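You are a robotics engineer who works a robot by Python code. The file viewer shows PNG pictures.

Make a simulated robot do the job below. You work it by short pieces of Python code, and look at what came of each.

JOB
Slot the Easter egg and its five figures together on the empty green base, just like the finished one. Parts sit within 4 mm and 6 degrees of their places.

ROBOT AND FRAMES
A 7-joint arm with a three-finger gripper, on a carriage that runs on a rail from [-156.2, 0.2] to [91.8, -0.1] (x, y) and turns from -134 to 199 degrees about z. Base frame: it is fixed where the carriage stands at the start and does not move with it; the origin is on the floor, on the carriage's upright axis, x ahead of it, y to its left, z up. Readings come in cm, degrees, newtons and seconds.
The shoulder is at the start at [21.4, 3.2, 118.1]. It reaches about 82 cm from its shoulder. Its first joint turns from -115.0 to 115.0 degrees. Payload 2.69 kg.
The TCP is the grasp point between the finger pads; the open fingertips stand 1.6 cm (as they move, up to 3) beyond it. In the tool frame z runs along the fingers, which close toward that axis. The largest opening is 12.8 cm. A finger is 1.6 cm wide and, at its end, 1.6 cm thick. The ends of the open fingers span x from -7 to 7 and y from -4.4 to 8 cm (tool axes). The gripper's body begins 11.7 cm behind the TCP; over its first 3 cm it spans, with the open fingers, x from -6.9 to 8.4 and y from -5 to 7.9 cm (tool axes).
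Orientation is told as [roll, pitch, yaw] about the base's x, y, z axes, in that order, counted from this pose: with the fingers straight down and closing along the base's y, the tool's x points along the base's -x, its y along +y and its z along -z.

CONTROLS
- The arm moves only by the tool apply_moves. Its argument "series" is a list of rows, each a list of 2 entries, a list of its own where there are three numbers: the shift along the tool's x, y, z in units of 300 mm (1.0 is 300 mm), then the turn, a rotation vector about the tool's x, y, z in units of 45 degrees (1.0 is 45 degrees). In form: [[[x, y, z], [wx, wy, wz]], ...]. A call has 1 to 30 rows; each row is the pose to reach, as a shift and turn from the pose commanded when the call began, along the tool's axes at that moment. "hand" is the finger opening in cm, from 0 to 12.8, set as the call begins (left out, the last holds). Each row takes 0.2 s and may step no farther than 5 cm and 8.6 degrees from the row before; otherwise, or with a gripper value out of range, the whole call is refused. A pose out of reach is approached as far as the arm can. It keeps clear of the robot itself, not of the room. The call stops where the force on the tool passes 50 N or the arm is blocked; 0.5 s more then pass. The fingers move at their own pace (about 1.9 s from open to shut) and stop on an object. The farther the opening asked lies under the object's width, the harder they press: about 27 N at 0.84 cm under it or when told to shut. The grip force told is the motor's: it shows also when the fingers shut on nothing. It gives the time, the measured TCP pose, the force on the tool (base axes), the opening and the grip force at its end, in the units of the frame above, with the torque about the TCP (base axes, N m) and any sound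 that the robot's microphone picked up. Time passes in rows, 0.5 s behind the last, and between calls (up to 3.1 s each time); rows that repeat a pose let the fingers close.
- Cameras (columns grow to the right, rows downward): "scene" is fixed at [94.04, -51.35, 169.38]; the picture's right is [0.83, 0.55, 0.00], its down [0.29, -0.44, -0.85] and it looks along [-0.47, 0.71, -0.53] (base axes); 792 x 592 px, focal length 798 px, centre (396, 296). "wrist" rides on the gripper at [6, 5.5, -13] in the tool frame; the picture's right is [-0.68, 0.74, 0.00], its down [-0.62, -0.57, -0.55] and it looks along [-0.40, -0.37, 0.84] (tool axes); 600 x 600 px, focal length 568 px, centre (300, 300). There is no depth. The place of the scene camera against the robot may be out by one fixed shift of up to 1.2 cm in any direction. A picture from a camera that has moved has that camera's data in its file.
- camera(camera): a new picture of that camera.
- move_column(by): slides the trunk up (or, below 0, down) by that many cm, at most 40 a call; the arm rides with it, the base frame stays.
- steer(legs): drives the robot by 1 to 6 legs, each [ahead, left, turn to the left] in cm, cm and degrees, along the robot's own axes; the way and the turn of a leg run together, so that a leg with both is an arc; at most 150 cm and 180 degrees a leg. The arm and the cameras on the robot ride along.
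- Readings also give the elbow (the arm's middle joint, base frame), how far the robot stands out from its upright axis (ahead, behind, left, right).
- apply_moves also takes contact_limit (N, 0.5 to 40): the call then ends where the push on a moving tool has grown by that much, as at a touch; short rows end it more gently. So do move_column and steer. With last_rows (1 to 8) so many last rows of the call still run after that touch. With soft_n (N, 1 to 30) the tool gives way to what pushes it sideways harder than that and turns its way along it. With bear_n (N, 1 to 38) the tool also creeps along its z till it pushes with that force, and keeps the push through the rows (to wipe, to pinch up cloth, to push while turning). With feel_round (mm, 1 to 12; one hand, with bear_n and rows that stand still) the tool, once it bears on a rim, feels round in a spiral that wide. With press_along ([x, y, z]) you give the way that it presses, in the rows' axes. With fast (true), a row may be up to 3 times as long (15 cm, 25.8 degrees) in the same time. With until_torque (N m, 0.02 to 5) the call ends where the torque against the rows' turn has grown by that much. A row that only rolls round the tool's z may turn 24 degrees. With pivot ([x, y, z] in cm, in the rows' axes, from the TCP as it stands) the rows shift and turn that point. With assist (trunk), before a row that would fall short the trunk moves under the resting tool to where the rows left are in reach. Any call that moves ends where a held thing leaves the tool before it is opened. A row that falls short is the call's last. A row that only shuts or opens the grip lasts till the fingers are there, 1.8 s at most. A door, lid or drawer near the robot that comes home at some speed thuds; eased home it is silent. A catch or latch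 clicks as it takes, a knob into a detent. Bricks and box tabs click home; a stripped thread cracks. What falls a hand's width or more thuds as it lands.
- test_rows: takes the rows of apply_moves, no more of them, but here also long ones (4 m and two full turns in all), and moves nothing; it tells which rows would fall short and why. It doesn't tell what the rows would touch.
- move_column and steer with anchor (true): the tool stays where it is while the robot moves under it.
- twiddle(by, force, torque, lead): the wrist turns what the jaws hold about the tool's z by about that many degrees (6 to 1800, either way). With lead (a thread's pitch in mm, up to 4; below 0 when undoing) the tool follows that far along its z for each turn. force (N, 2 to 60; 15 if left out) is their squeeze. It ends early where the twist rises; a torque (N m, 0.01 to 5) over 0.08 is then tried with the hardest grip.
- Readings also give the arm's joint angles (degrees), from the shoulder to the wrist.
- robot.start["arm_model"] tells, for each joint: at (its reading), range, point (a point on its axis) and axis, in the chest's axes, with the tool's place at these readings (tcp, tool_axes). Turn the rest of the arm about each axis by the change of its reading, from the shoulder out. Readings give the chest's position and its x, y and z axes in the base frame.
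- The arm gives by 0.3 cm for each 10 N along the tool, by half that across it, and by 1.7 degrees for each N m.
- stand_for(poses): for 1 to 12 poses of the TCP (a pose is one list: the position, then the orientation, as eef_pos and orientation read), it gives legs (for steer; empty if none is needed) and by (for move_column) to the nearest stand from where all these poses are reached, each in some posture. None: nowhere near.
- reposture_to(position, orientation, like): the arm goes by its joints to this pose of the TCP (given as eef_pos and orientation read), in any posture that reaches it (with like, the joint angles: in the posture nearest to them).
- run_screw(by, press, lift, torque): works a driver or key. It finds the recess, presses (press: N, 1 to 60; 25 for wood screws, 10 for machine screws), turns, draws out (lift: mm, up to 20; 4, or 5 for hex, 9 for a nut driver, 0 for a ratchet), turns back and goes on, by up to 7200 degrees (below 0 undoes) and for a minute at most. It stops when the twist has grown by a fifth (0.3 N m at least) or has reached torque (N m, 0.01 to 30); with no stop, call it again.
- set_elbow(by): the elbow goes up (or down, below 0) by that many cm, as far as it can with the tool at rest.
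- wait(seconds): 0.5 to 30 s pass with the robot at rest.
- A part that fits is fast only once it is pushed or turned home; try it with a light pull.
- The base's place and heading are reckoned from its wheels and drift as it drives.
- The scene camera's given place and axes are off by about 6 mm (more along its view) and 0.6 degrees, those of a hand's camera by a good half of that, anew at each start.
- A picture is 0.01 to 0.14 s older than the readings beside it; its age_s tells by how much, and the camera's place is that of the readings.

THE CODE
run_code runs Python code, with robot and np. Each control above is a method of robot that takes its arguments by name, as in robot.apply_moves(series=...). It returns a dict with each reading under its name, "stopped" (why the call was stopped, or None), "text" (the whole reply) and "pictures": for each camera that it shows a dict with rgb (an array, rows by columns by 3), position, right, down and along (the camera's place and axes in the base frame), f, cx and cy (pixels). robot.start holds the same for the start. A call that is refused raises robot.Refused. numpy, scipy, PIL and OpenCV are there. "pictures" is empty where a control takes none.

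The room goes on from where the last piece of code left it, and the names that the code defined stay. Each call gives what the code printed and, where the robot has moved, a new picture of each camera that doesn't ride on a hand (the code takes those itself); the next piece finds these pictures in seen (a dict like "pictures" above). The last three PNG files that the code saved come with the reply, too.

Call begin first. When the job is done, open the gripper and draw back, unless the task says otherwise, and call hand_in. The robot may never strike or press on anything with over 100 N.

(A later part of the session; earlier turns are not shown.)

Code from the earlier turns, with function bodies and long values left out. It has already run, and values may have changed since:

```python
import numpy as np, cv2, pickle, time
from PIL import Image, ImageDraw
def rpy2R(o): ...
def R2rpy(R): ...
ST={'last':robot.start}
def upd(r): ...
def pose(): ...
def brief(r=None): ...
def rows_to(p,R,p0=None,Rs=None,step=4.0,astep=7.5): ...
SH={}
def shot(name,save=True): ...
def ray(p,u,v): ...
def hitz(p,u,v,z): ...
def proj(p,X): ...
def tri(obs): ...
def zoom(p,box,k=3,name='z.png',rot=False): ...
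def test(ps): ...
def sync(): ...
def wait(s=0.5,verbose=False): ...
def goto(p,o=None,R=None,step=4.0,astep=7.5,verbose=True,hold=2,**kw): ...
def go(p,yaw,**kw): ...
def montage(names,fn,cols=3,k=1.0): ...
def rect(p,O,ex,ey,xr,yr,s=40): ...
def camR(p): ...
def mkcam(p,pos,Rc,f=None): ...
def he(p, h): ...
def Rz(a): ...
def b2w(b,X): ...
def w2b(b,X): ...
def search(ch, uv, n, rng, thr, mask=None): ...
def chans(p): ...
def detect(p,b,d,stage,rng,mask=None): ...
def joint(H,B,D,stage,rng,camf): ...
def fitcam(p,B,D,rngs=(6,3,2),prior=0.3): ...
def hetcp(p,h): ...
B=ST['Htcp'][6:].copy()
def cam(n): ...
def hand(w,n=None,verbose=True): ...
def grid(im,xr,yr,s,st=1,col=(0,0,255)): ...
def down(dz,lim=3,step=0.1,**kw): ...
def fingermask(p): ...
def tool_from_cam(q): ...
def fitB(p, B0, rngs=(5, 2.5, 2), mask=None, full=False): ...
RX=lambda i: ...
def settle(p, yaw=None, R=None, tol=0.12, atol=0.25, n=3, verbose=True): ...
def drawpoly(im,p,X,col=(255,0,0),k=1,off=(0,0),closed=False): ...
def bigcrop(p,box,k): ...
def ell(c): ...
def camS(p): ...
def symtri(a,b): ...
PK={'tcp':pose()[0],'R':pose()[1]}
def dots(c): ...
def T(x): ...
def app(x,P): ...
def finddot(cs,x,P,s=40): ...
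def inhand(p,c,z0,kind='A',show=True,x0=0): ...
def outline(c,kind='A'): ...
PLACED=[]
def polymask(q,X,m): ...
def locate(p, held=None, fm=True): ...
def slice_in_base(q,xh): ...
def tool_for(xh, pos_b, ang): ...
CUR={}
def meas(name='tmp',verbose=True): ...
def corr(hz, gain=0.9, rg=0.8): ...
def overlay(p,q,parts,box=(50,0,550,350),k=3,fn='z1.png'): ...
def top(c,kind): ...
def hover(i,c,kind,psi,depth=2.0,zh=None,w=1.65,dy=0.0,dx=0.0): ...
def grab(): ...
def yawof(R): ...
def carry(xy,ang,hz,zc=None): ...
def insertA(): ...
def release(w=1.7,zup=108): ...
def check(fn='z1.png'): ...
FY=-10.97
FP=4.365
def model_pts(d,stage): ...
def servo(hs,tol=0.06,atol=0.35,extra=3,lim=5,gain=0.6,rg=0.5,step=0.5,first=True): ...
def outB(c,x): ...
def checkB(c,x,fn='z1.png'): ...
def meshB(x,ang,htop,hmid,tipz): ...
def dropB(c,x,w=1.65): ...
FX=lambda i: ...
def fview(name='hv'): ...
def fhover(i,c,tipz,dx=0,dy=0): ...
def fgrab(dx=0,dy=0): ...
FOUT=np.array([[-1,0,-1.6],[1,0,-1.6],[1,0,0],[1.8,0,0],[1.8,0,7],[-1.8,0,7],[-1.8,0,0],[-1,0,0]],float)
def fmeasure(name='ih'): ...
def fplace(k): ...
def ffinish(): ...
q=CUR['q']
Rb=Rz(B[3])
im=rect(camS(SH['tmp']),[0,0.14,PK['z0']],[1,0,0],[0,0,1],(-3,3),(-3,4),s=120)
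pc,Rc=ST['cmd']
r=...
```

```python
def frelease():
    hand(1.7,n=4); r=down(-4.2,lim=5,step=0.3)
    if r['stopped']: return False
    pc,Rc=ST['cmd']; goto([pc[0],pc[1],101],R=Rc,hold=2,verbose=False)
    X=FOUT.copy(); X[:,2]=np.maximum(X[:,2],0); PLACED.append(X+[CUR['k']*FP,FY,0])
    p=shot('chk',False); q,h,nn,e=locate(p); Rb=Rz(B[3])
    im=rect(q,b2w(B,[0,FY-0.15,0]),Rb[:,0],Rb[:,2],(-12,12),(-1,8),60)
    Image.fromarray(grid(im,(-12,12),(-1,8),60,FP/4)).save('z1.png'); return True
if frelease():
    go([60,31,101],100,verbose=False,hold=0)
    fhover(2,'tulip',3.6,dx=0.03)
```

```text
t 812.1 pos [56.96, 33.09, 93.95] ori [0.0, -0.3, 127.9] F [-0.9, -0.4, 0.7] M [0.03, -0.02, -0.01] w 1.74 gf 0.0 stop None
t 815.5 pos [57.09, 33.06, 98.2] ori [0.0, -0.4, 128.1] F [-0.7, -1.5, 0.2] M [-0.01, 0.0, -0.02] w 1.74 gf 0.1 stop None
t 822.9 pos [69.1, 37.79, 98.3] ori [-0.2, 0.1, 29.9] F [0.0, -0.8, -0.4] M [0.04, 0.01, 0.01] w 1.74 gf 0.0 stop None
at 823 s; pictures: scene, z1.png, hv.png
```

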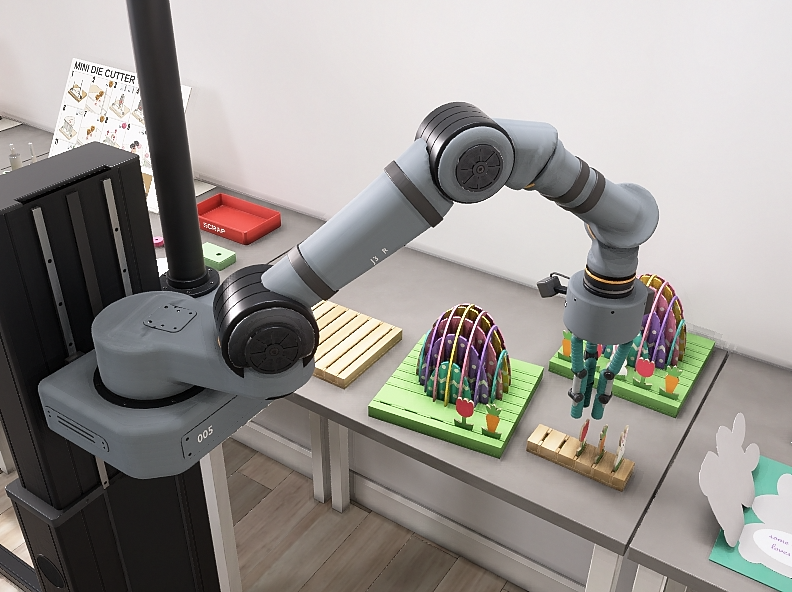

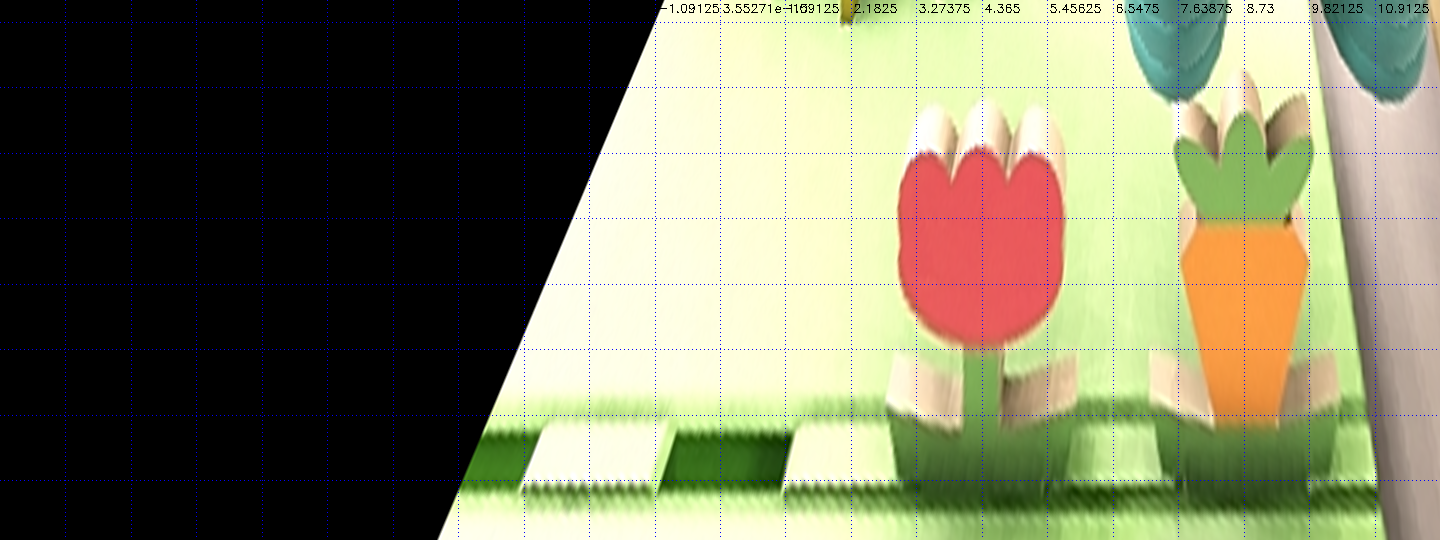

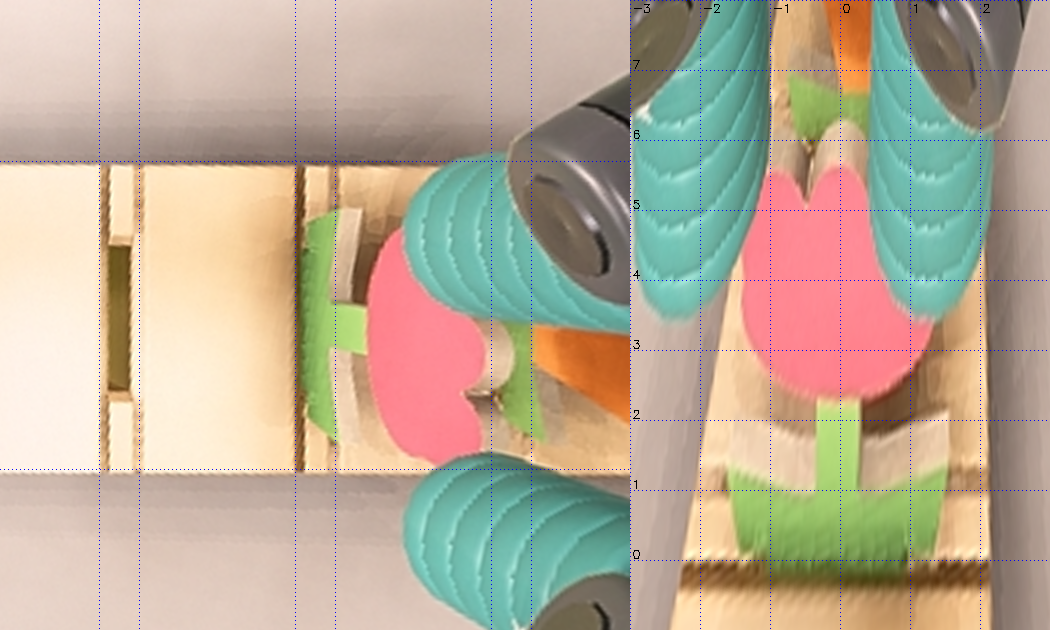

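```python
if fgrab(0.0,-0.04): print(fplace(-1))
```

```text
t 827.4 pos [69.06, 37.93, 94.45] ori [-0.2, 0.1, 29.9] F [0.5, -0.1, -0.3] M [0.0, 0.03, 0.0] w 1.74 gf 0.0 stop None
t 829.0 pos [69.06, 37.81, 94.58] ori [-0.2, 0.1, 29.9] F [-0.6, 0.1, -0.2] M [0.01, 0.02, 0.0] w 0.82 gf 27.5 stop None
t 831.6 pos [69.07, 37.87, 96.79] ori [-0.2, 0.1, 29.9] F [0.3, -0.9, 0.8] M [-0.03, -0.01, -0.02] w 0.82 gf 26.7 stop None
t 836.6 pos [63.9, 31.0, 104.86] ori [0.2, 0.0, 127.8] F [0.5, -0.1, 0.2] M [-0.05, 0.04, 0.0] w 0.79 gf 27.4 stop None
z0 -6.780000000000001
tab -1.1 0.89 bottom [-1.52 -1.54]
t 841.8 pos [44.12, 31.41, 99.73] ori [0.0, 0.2, 127.8] F [0.6, -0.4, -0.1] M [-0.03, 0.01, -0.01] w 0.79 gf 27.0 stop None
  h 5.15 exy [0.093 0.03 ] erot [-0.081  0.247 -0.024] | loc [-0.06 -0.02 -0.02  0.04  0.36  0.05] [62, 18, 106, 104] 0.23 F [0.6, -0.4, -0.1]
  h 3.50 exy [ 0.046 -0.113] erot [-0.073  0.324 -0.02 ] | loc [-0.09 -0.03 -0.01  0.04  0.43  0.06] [48, 18, 81, 79] 0.19 F [-0.1, -0.1, 0.0]
  h 2.65 exy [-0.029  0.045] erot [-0.093  0.251 -0.038] | loc [-0.03 -0.05  0.07  0.03  0.36  0.04] [60, 18, 97, 86] 0.24 F [0.5, -1.2, 0.2]
  h 1.80 exy [-0.012  0.065] erot [ 0.162 -0.23  -0.095] | loc [ 0.08 -0.01  0.1   0.03  0.17 -0.12] [45, 12, 74, 72] 0.21 F [0.1, -0.2, -1.0]
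  h 1.96 exy [-0.004  0.01 ] erot [ 0.057 -0.213 -0.088] | loc [ 0.02 -0.03  0.02  0.06  0.16 -0.11] [47, 12, 74, 73] 0.2 F [-0.5, 0.5, -0.5]
True
at 846 s; pictures: scene, ih.png, z2.png, z1.png
```

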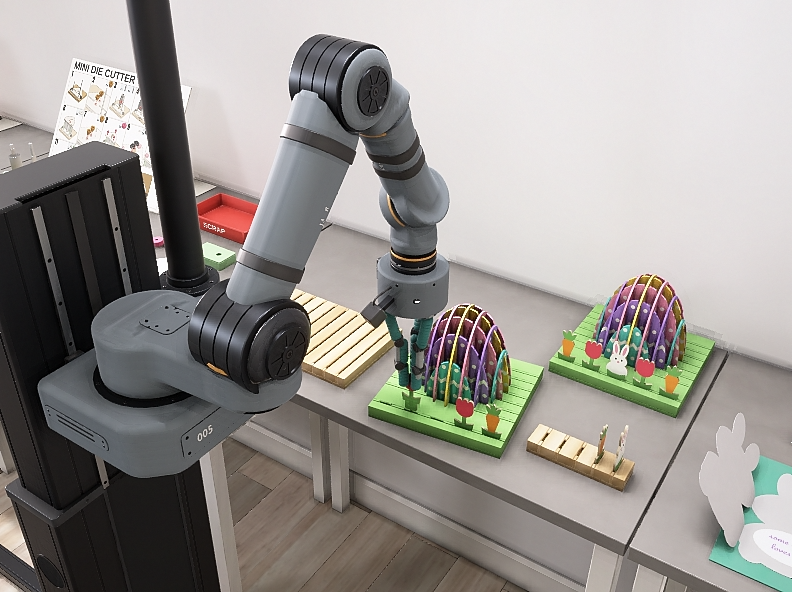

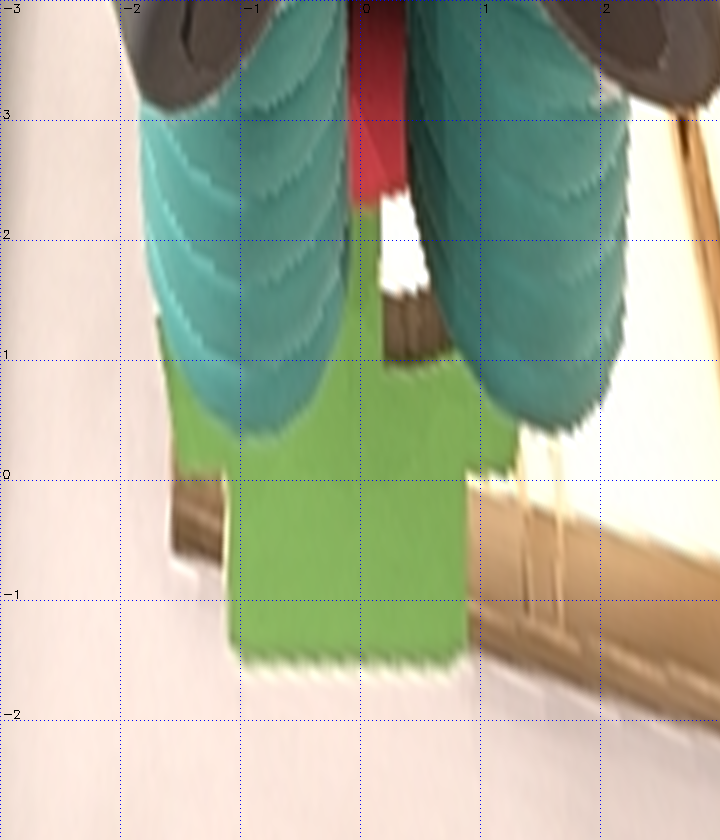

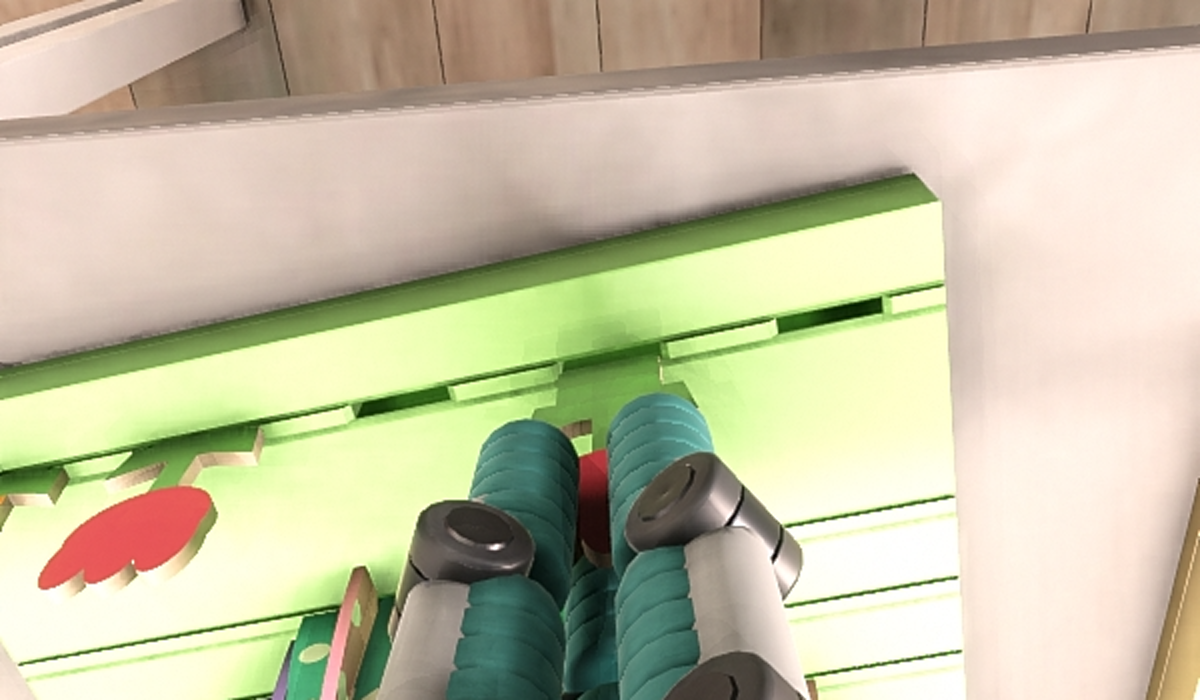

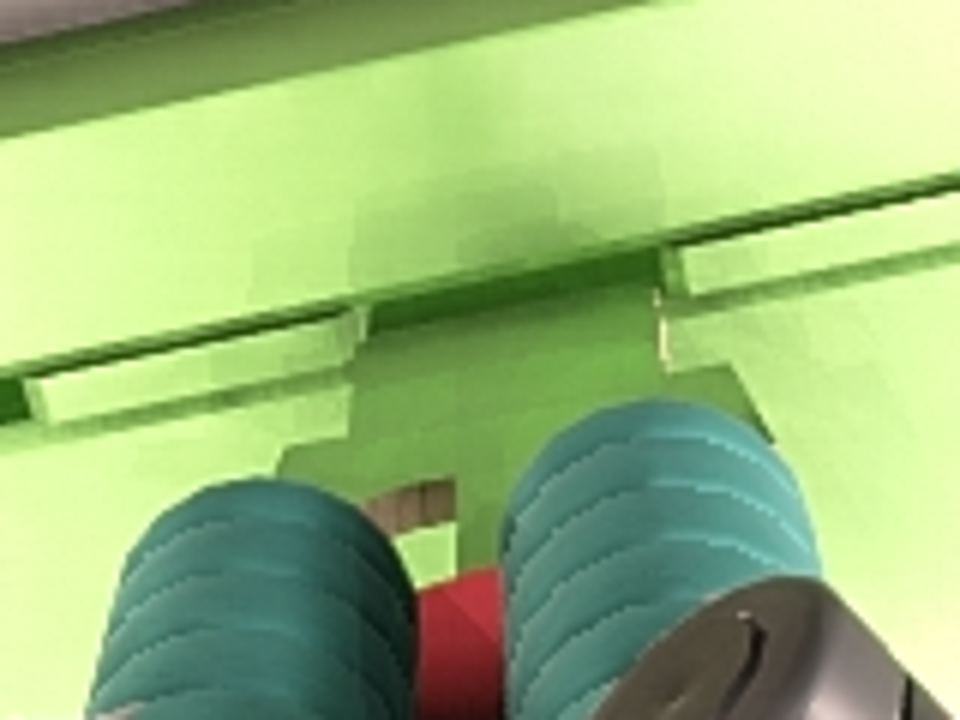

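```python
if insertA() and frelease():
    go([60,30,101],100,verbose=False,hold=0)
    fhover(4,'bunny',3.5,dx=0.03,dy=-0.02)
```

```text
t 847.6 pos [43.95, 31.4, 95.77] ori [-0.4, 0.3, 127.8] F [-0.7, -0.5, 0.1] M [-0.03, 0.1, 0.0] w 0.79 gf 26.7 stop None
  h 1.11 exy [0.026 0.013] erot [ 0.036 -0.07  -0.038] | loc [ 0.01 -0.06 -0.11  0.04  0.44  0.04] [50, 12, 76, 69] 0.22 F [-0.7, -0.5, 0.1]
t 850.8 pos [43.92, 31.39, 94.64] ori [-0.5, 0.2, 127.7] F [-0.4, 1.0, 0.6] M [0.01, 0.03, 0.02] w 0.79 gf 27.2 stop stopped in row 14: the force on the tool changed by as much as was asked; the commanded pose now lies on the row's line, as far along as the tool got
  h 0.06 exy [ 0.022 -0.016] erot [ 0.14  -0.217 -0.06 ] | loc [ 0.03 -0.1  -0.03  0.02  0.32  0.12] [54, 12, 69, 67] 0.22 F [-0.4, 1.0, 0.6]
t 852.0 pos [43.91, 31.4, 94.64] ori [-0.4, 0.2, 127.7] F [0.4, 0.0, -0.4] M [0.01, 0.02, 0.04] w 1.76 gf 0.1 stop None
t 855.4 pos [43.92, 31.1, 98.81] ori [-0.5, 0.2, 127.7] F [-0.4, 0.2, 0.3] M [-0.01, 0.01, -0.03] w 1.76 gf 0.1 stop None
t 863.2 pos [74.61, 37.8, 98.21] ori [0.0, -0.1, 29.8] F [-0.7, -0.1, -0.6] M [-0.04, 0.01, 0.01] w 1.73 gf 0.0 stop None
at 863 s; pictures: scene, z1.png, hv.png
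```

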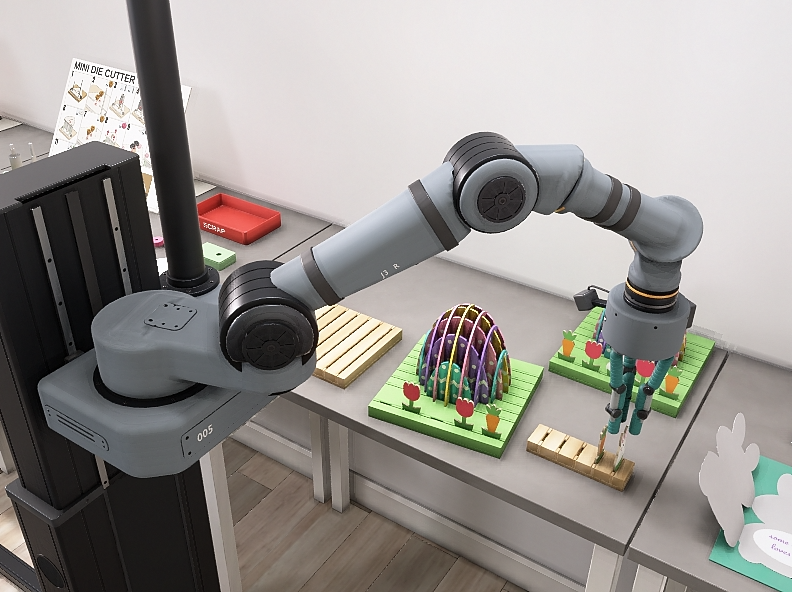

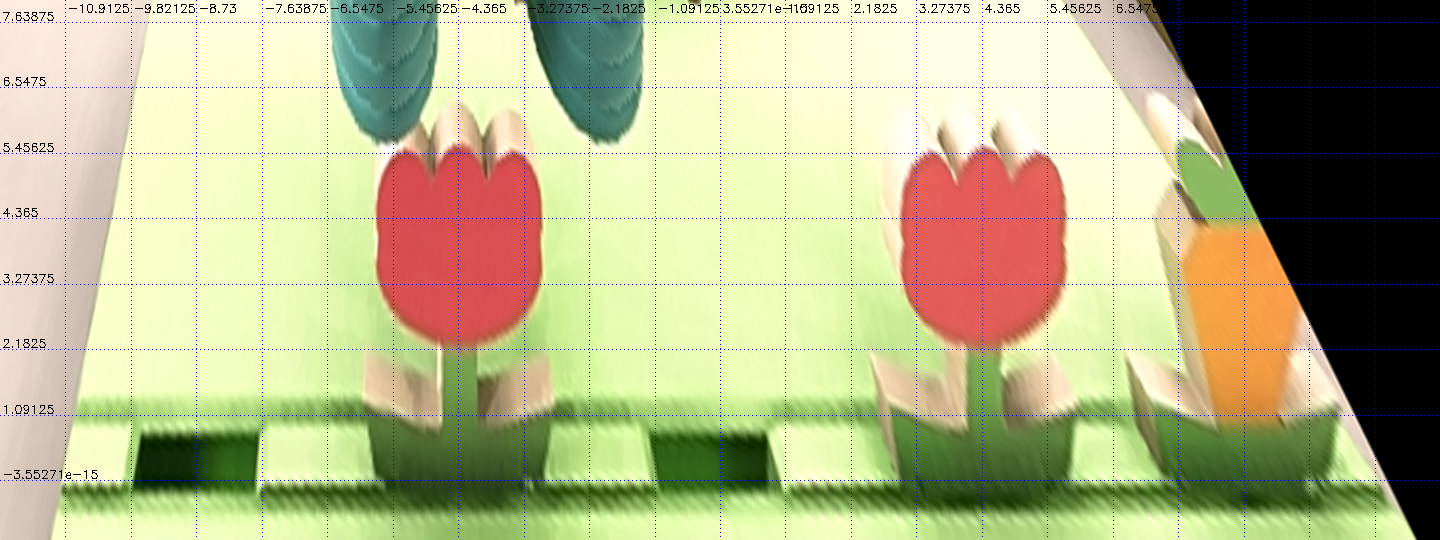

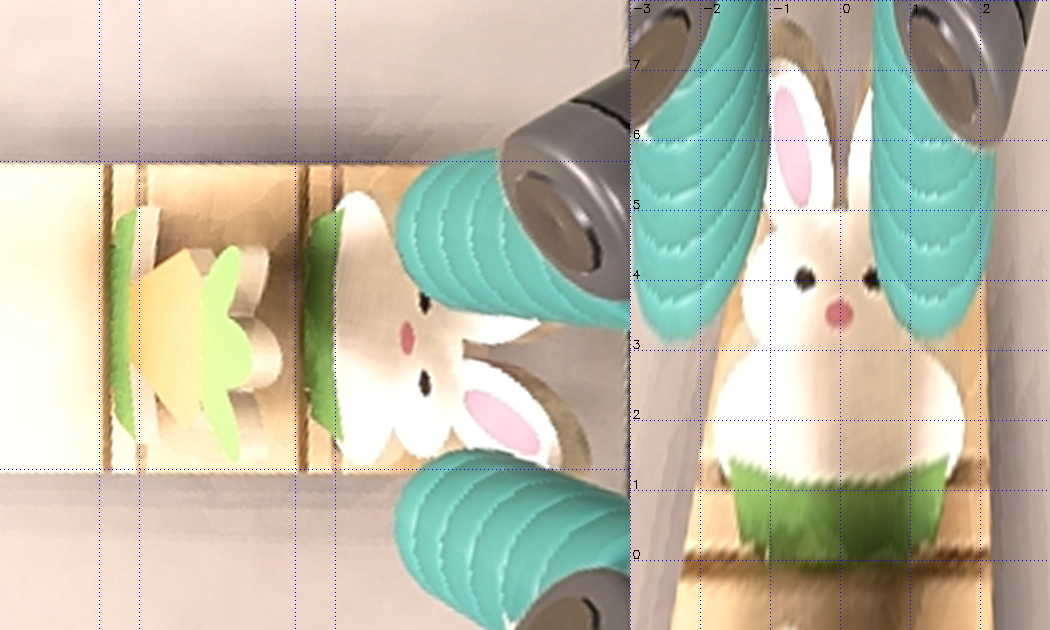

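```python
if fgrab(0.07,0.0): print(fplace(0))
```

```text
t 867.7 pos [74.71, 37.88, 94.19] ori [0.0, 0.0, 29.8] F [-0.5, -0.9, -0.6] M [-0.02, -0.02, 0.01] w 1.75 gf 0.1 stop None
t 869.3 pos [74.65, 37.95, 94.28] ori [0.0, 0.2, 30.0] F [-2.1, -0.2, -0.5] M [-0.02, 0.14, 0.05] w 0.85 gf 26.4 stop None
t 872.0 pos [74.75, 38.05, 96.5] ori [0.0, -0.1, 29.9] F [1.1, -0.4, 0.2] M [-0.01, -0.03, 0.04] w 0.85 gf 26.8 stop None
t 876.8 pos [64.26, 30.95, 104.29] ori [0.6, 0.0, 128.0] F [0.4, -0.5, 0.0] M [0.01, 0.0, -0.02] w 0.85 gf 27.1 stop None
z0 -6.480000000000004
tab -0.97 1.01 bottom [-1.33 -1.34]
t 881.8 pos [48.36, 31.9, 98.9] ori [0.5, 0.0, 127.9] F [0.6, -0.5, 0.1] M [-0.02, -0.03, 0.01] w 0.85 gf 27.2 stop None
  h 4.85 exy [ 0.035 -0.156] erot [-0.062  0.637  0.06 ] | loc [-0.05 -0.1   0.06  0.16  0.23  0.04] [67, 12, 88, 87] 0.21 F [0.6, -0.5, 0.1]
  h 3.71 exy [ 0.069 -0.053] erot [0.112 0.22  0.11 ] | loc [ 0.01  0.04  0.04  0.1   0.37 -0.01] [75, 12, 88, 74] 0.2 F [0.4, -0.8, 0.1]
  h 2.60 exy [0.001 0.018] erot [0.157 0.251 0.166] | loc [0.02 0.02 0.02 0.14 0.41 0.04] [43, 9, 75, 65] 0.21 F [0.7, 0.3, 0.1]
  h 1.96 exy [-0.075 -0.04 ] erot [0.072 0.252 0.172] | loc [-0.05  0.05  0.1   0.05  0.4   0.05] [55, 6, 69, 78] 0.21 F [-0.2, 0.0, 0.1]
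  h 1.86 exy [0.018 0.019] erot [0.077 0.235 0.166] | loc [-0.06  0.08  0.04  0.06  0.38  0.04] [55, 6, 63, 65] 0.21 F [-0.2, 0.6, -0.3]
True
at 886 s; pictures: scene, ih.png, z2.png, z1.png
```

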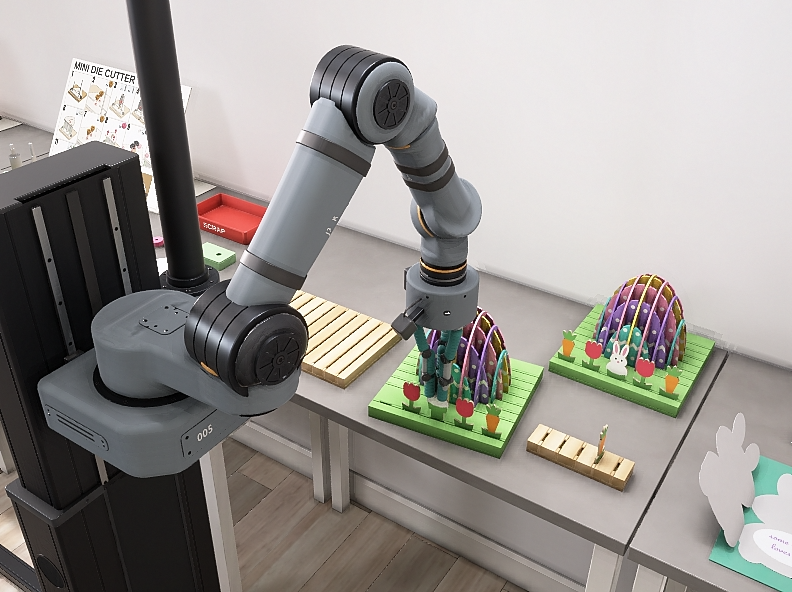

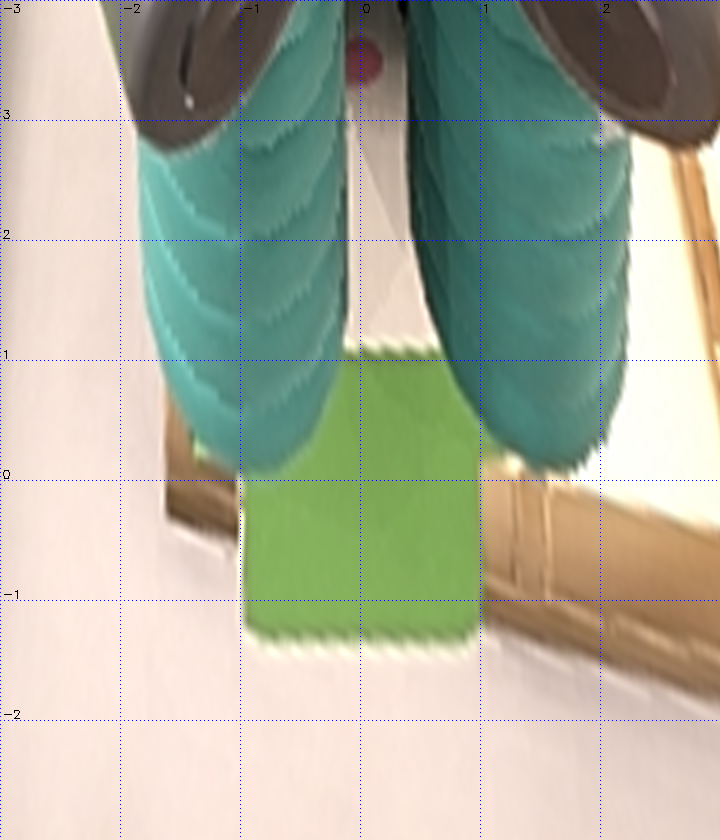

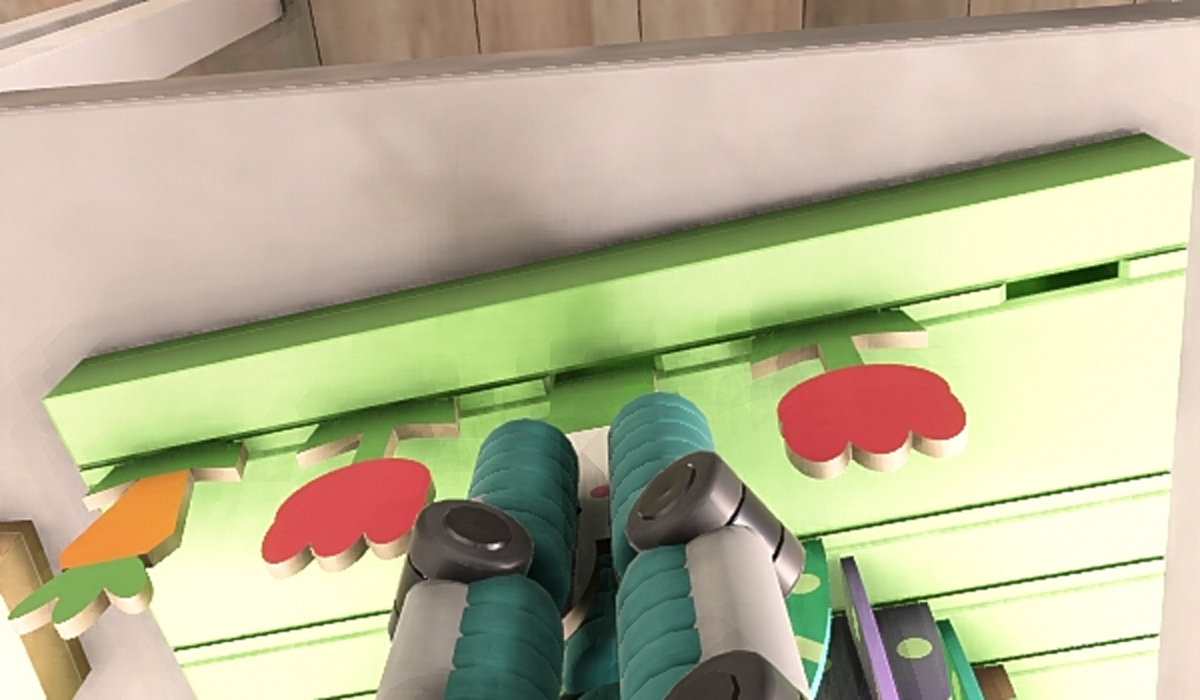

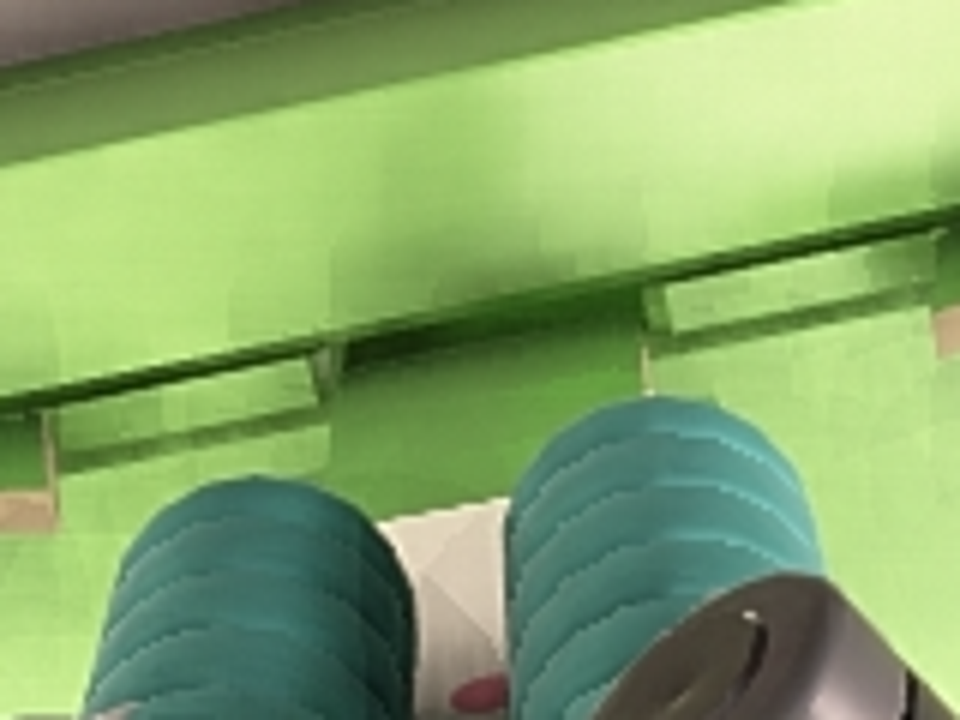

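```python
if insertA() and frelease():
    go([60,30,101],100,verbose=False,hold=0)
    fhover(3,'carrot',3.2,dx=0.05,dy=-0.02)
```

```text
t 887.4 pos [48.17, 31.93, 95.0] ori [-0.1, 0.1, 128.0] F [1.0, -1.0, 0.5] M [-0.05, -0.02, 0.0] w 0.85 gf 26.7 stop None
  h 0.92 exy [ 0.039 -0.006] erot [0.145 0.329 0.21 ] | loc [ 0.06 -0.03  0.02  0.11  0.49  0.09] [20, 6, 49, 47] 0.15 F [1.0, -1.0, 0.5]
t 890.2 pos [48.18, 31.87, 94.16] ori [-0.1, 0.1, 128.0] F [-0.1, -0.9, -0.2] M [-0.02, -0.03, 0.01] w 0.85 gf 26.7 stop stopped in row 12: the force on the tool changed by as much as was asked; the commanded pose now lies on the row's line, as far along as the tool got
  h 0.14 exy [ 0.009 -0.005] erot [0.146 0.185 0.197] | loc [0.02 0.02 0.09 0.14 0.34 0.08] [36, 6, 34, 35] 0.19 F [-0.1, -0.9, -0.2]
t 891.6 pos [48.17, 31.88, 94.16] ori [0.0, 0.7, 128.1] F [0.6, 0.5, 0.3] M [-0.01, -0.01, 0.02] w 1.67 gf 0.1 stop None
t 895.0 pos [48.28, 31.91, 98.48] ori [-0.1, 0.6, 128.1] F [-0.4, 0.1, 0.2] M [0.01, -0.04, -0.01] w 1.67 gf 0.0 stop None
t 904.6 pos [71.65, 37.96, 98.39] ori [0.4, 0.4, 29.9] F [0.1, 0.3, 0.7] M [0.02, 0.02, -0.01] w 1.67 gf 0.1 stop None
at 905 s; pictures: scene, z1.png, hv.png
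```

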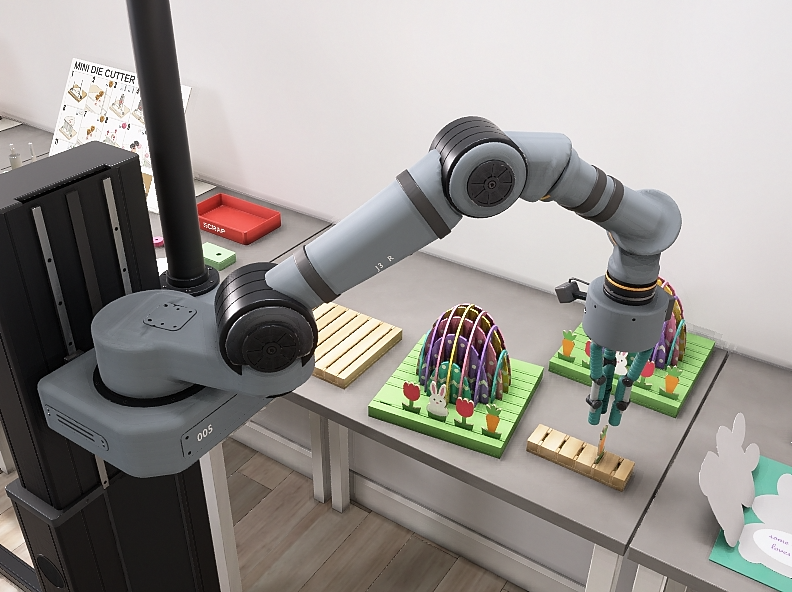

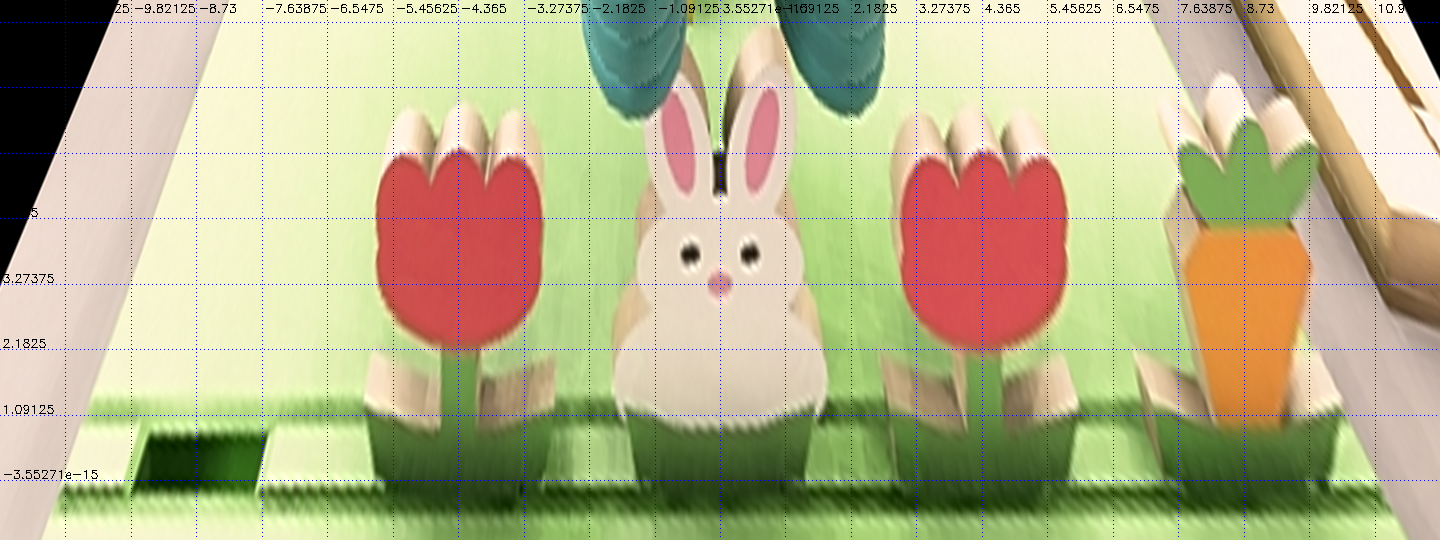

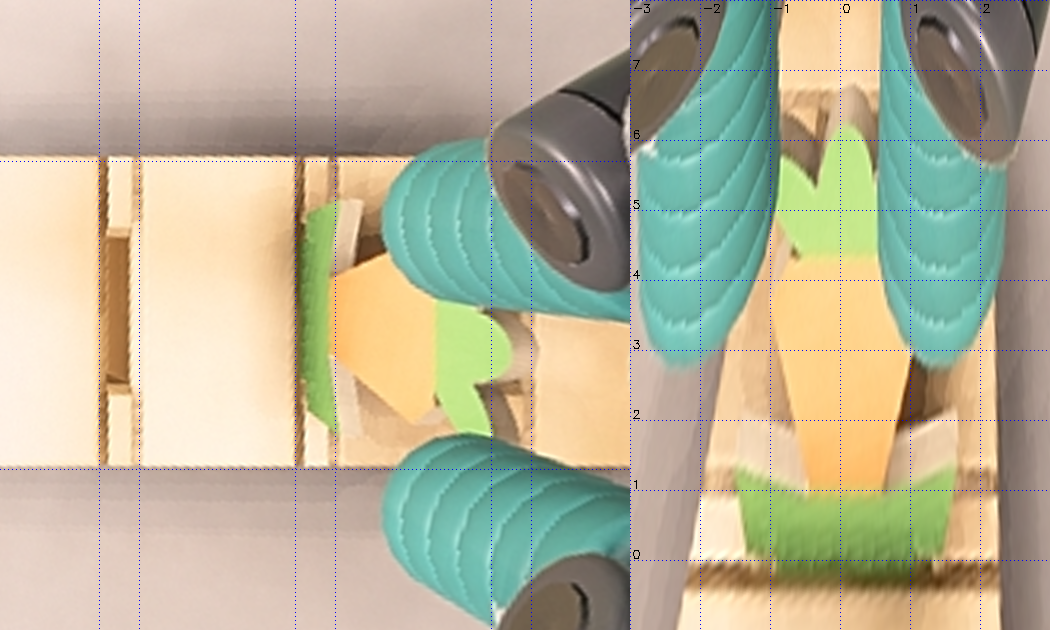

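```python
if fgrab(-0.02,0.09): print(fplace(-2))
```

```text
t 909.5 pos [71.77, 37.83, 93.79] ori [0.4, 0.4, 29.9] F [-0.2, 0.4, 0.6] M [-0.02, -0.04, 0.01] w 1.67 gf 0.2 stop None
t 911.1 pos [71.94, 37.77, 93.88] ori [0.3, 0.1, 30.5] F [2.0, 1.0, 0.2] M [0.01, -0.15, -0.03] w 0.8 gf 26.7 stop None
t 913.8 pos [71.81, 37.84, 96.14] ori [0.4, 0.4, 30.4] F [0.3, 0.5, -0.3] M [0.0, 0.01, 0.0] w 0.8 gf 26.9 stop None
t 918.6 pos [64.11, 31.01, 104.06] ori [0.1, 0.2, 127.6] F [-0.6, 0.4, -0.4] M [0.0, -0.02, -0.02] w 0.8 gf 26.8 stop None
z0 -6.079999999999998
tab -1.05 0.96 bottom [-1.61 -1.6 ]
t 924.3 pos [39.61, 30.71, 98.99] ori [-0.1, 0.2, 128.0] F [-0.1, 0.1, 0.7] M [0.0, 0.0, 0.02] w 0.8 gf 27.3 stop None
  h 4.94 exy [0.076 0.1  ] erot [-0.122 -0.179  0.14 ] | loc [ 0.06  0.13 -0.11 -0.    0.01  0.02] [3, 6, 22, 24] 0.15 F [-0.1, 0.1, 0.7]
  h 3.43 exy [ 0.083 -0.122] erot [-0.12  -0.188  0.132] | loc [ 0.15  0.02 -0.08  0.   -0.    0.01] [0, 6, 0, 0] 1.55 F [0.8, -0.7, 0.2]
  h 2.73 exy [0.037 0.175] erot [-0.124 -0.185  0.007] | loc [ 0.02  0.03  0.01 -0.    0.   -0.11] [0, 6, 9, 10] 0.21 F [0.3, -0.1, 0.4]
  h 2.01 exy [-0.021 -0.078] erot [-0.123 -0.184 -0.102] | loc [ 0.01 -0.04 -0.02 -0.    0.   -0.22] [0, 0, 5, 7] 0.17 F [-0.2, 0.2, -0.1]
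  h 1.92 exy [-0.054 -0.08 ] erot [-0.124 -0.184 -0.123] | loc [-0.    0.01 -0.02 -0.    0.   -0.24] [0, 0, 5, 6] 0.22 F [0.2, 0.3, 0.2]
  h 1.89 exy [-0.027  0.04 ] erot [-0.123 -0.185 -0.052] | loc [ 0.   -0.02 -0.02 -0.    0.   -0.17] [0, 0, 7, 7] 0.22 F [0.1, 0.1, -0.3]
True
at 929 s; pictures: scene, ih.png, z2.png, z1.png
```

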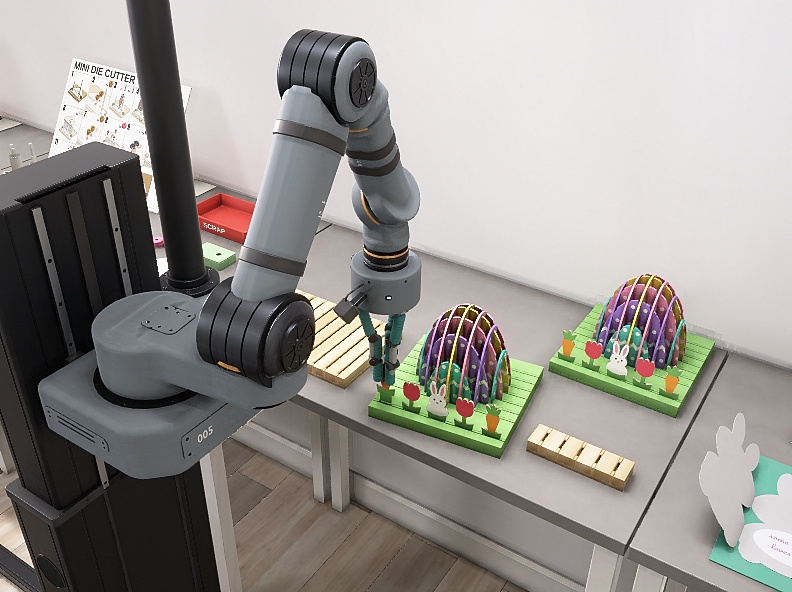

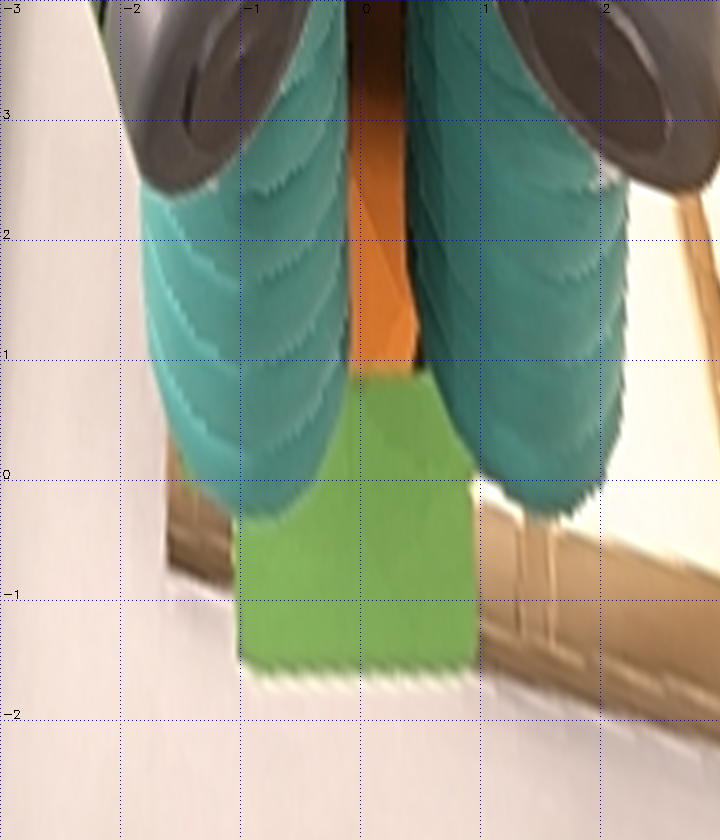

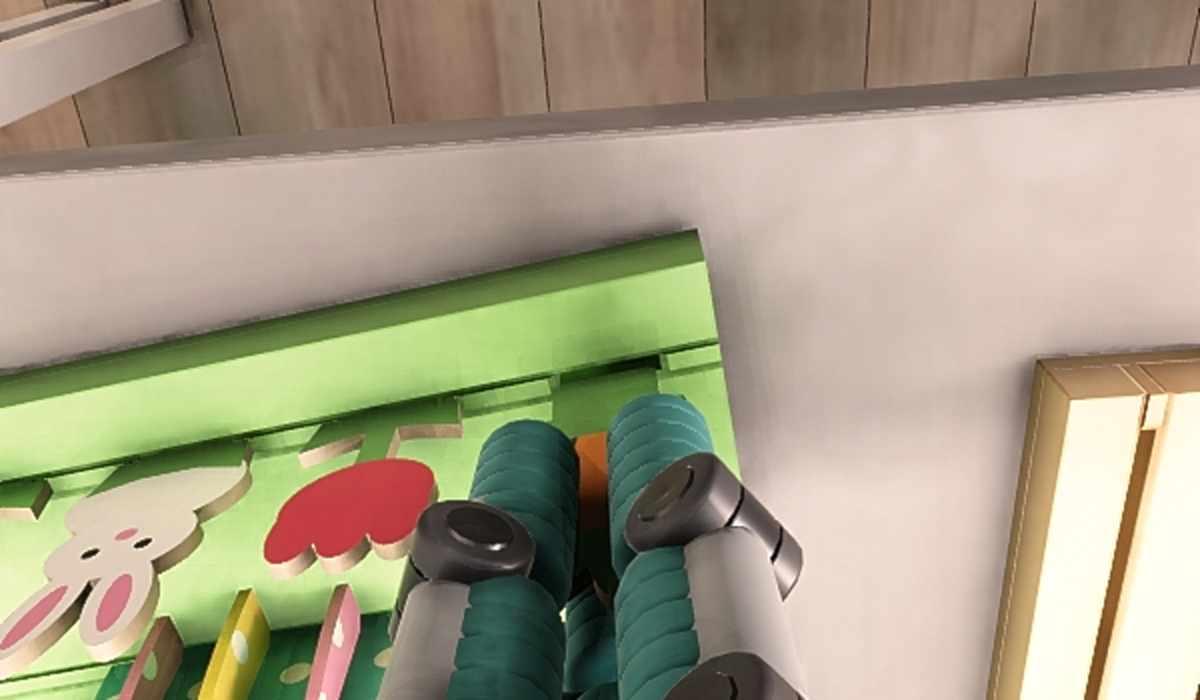

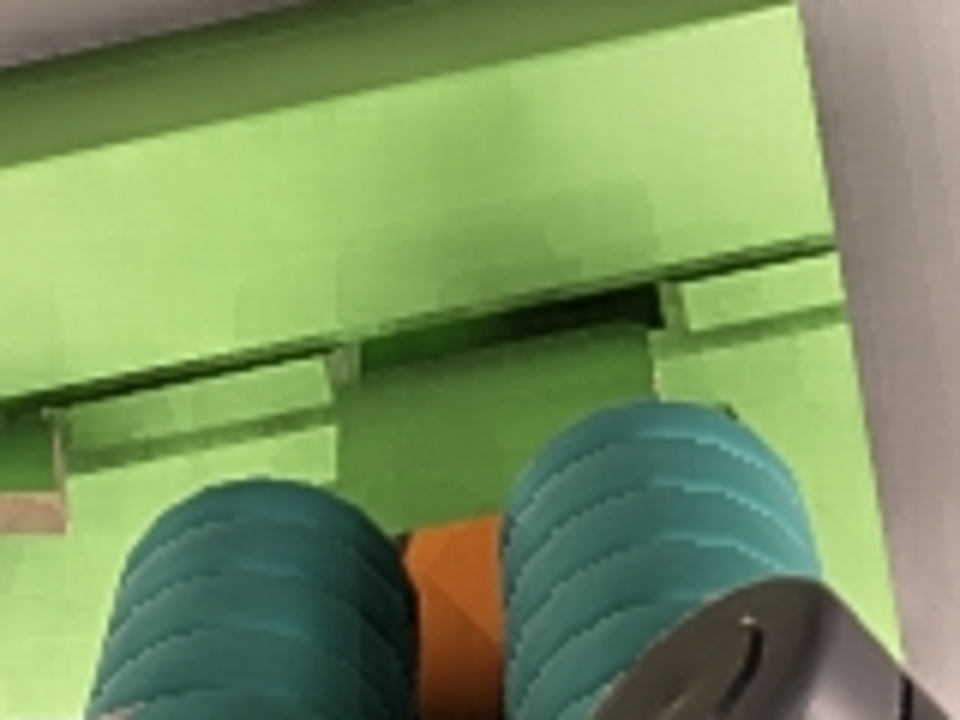

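```python
_mp=model_pts
def model_pts(d,stage):
    P,N,K=_mp(d,stage); P=list(P);N=list(N);K=list(K)
    for y in np.linspace(-12.6,-11.5,8):
        for sg in(-1,1): P.append([sg*11,y,0]);N.append([-sg,0,0]);K.append(0)
    return np.array(P,float),np.array(N,float),np.array(K)
q=CUR['q']
pts=[w2b(B,hitz(q,220+(u+0.5)/6-0.5,130+(v+0.5)/6-0.5,B[2])) for u,v in[(326,358),(335,398),(684,284),(692,328)]]
print(np.array(pts),np.mean(pts,0),CUR['xy'],CUR['s'])
Rb=Rz(B[3]); im=rect(q,b2w(B,[-2*FP,FY,0]),Rb[:,0],Rb[:,1],(-3,3),(-2,2),160)
Image.fromarray(grid(im,(-3,3),(-2,2),160,0.5)).save('z2.png')
```

```text
[[ -7.645 -11.118   0.   ]
 [ -7.638 -10.836   0.   ]
 [-10.009 -11.132   0.   ]
 [-10.006 -10.828   0.   ]] [ -8.824 -10.979   0.   ] [ -8.73 -10.97] [ -8.763 -10.926   1.894]
at 929 s; pictures: z2.png
```

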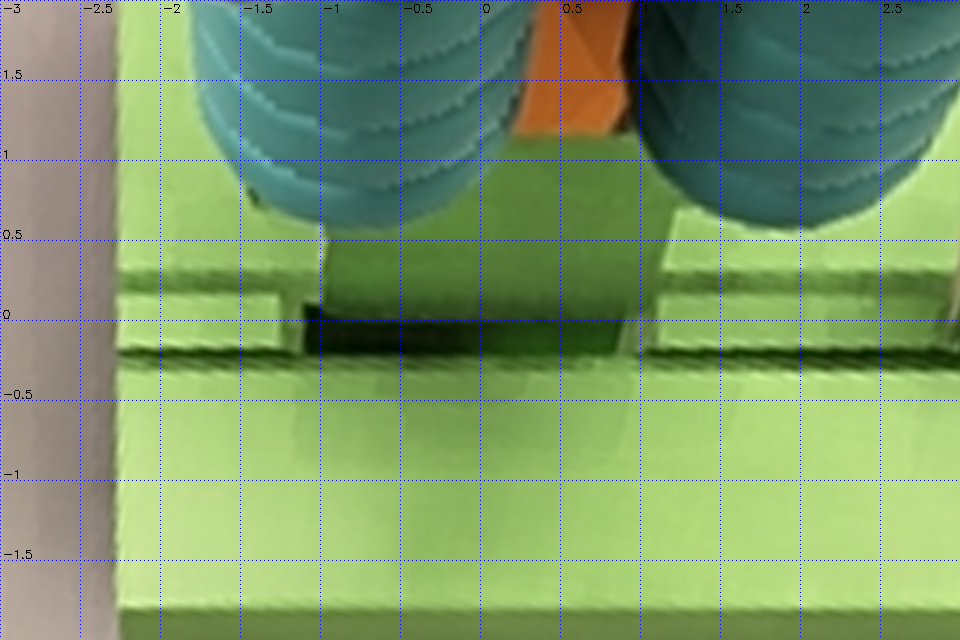

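```python
CUR['xy']=np.array([-8.81,-10.98])
servo([1.8],extra=3,tol=0.045,lim=4)
print(insertA() and frelease())
```

```text
h 1.89 exy [0.053 0.05 ] erot [-0.123 -0.185 -0.052] | loc [ 0.   -0.02 -0.02 -0.    0.   -0.17] [0, 0, 7, 7] 0.19 F [0.1, 0.1, -0.3]
  h 1.74 exy [0.151 0.076] erot [-0.123 -0.186  0.025] | loc [ 0.01 -0.08 -0.01  0.    0.   -0.1 ] [0, 0, 8, 5] 0.16 F [0.5, 0.1, -0.3]
  h 1.83 exy [-0.029 -0.005] erot [-0.124 -0.184 -0.07 ] | loc [-0.01  0.05 -0.03 -0.    0.   -0.19] [0, 0, 5, 6] 0.04 F [-1.4, 1.0, -0.2]
t 932.8 pos [39.41, 30.68, 95.25] ori [-0.1, 0.2, 128.0] F [0.0, -0.5, 0.1] M [0.03, -0.01, -0.01] w 0.8 gf 27.2 stop stopped in row 6: the force on the tool changed by as much as was asked; the commanded pose now lies on the row's line, as far along as the tool got
  h 1.29 exy [-0.151  0.026] erot [-0.124 -0.184 -0.025] | loc [-0.    0.01 -0.02 -0.    0.   -0.15] [0, 0, 2, 2] 0.21 F [0.0, -0.5, 0.1]
False
at 933 s; pictures: scene
```

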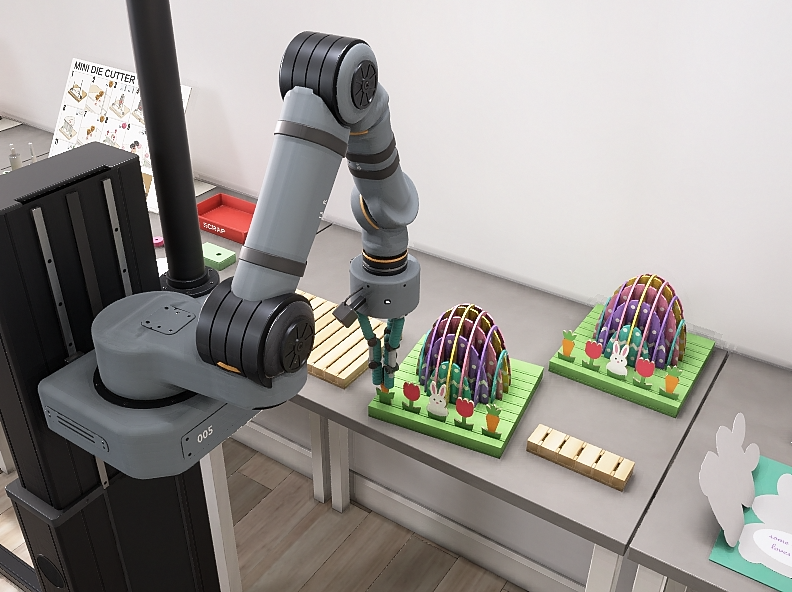

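```python
r=wait(1); print(r['text'][:200]); meas()
im=rect(camS(SH['tmp']),[0,0.14,PK['z0']],[1,0,0],[0,0,1],(-3,3),(-3,1.5),s=180)
Image.fromarray(grid(im,(-3,3),(-3,1.5),180,0.5)).save('ih.png')
zoom(SH['tmp'],(220,130,380,250),7,'z1.png')
```

```text
t: 933.8
eef_pos: [39.41, 30.68, 95.25]
orientation: [-0.1, 0.2, 128.0]
contact_force: [0.2, 0.0, 0.4]
mean force: [0.25, 0.25, -0.29]
moment: [0.03, -0.03, 0.0]
grip_width: 0.8
gripper_force: 27.1
jo
  h 1.29 exy [-0.156  0.029] erot [-0.124 -0.184 -0.048] | loc [-0.    0.01 -0.03 -0.    0.   -0.17] [0, 0, 2, 2] 0.21 F [0.2, 0.0, 0.4]
at 934 s; pictures: scene, ih.png, z1.png
```

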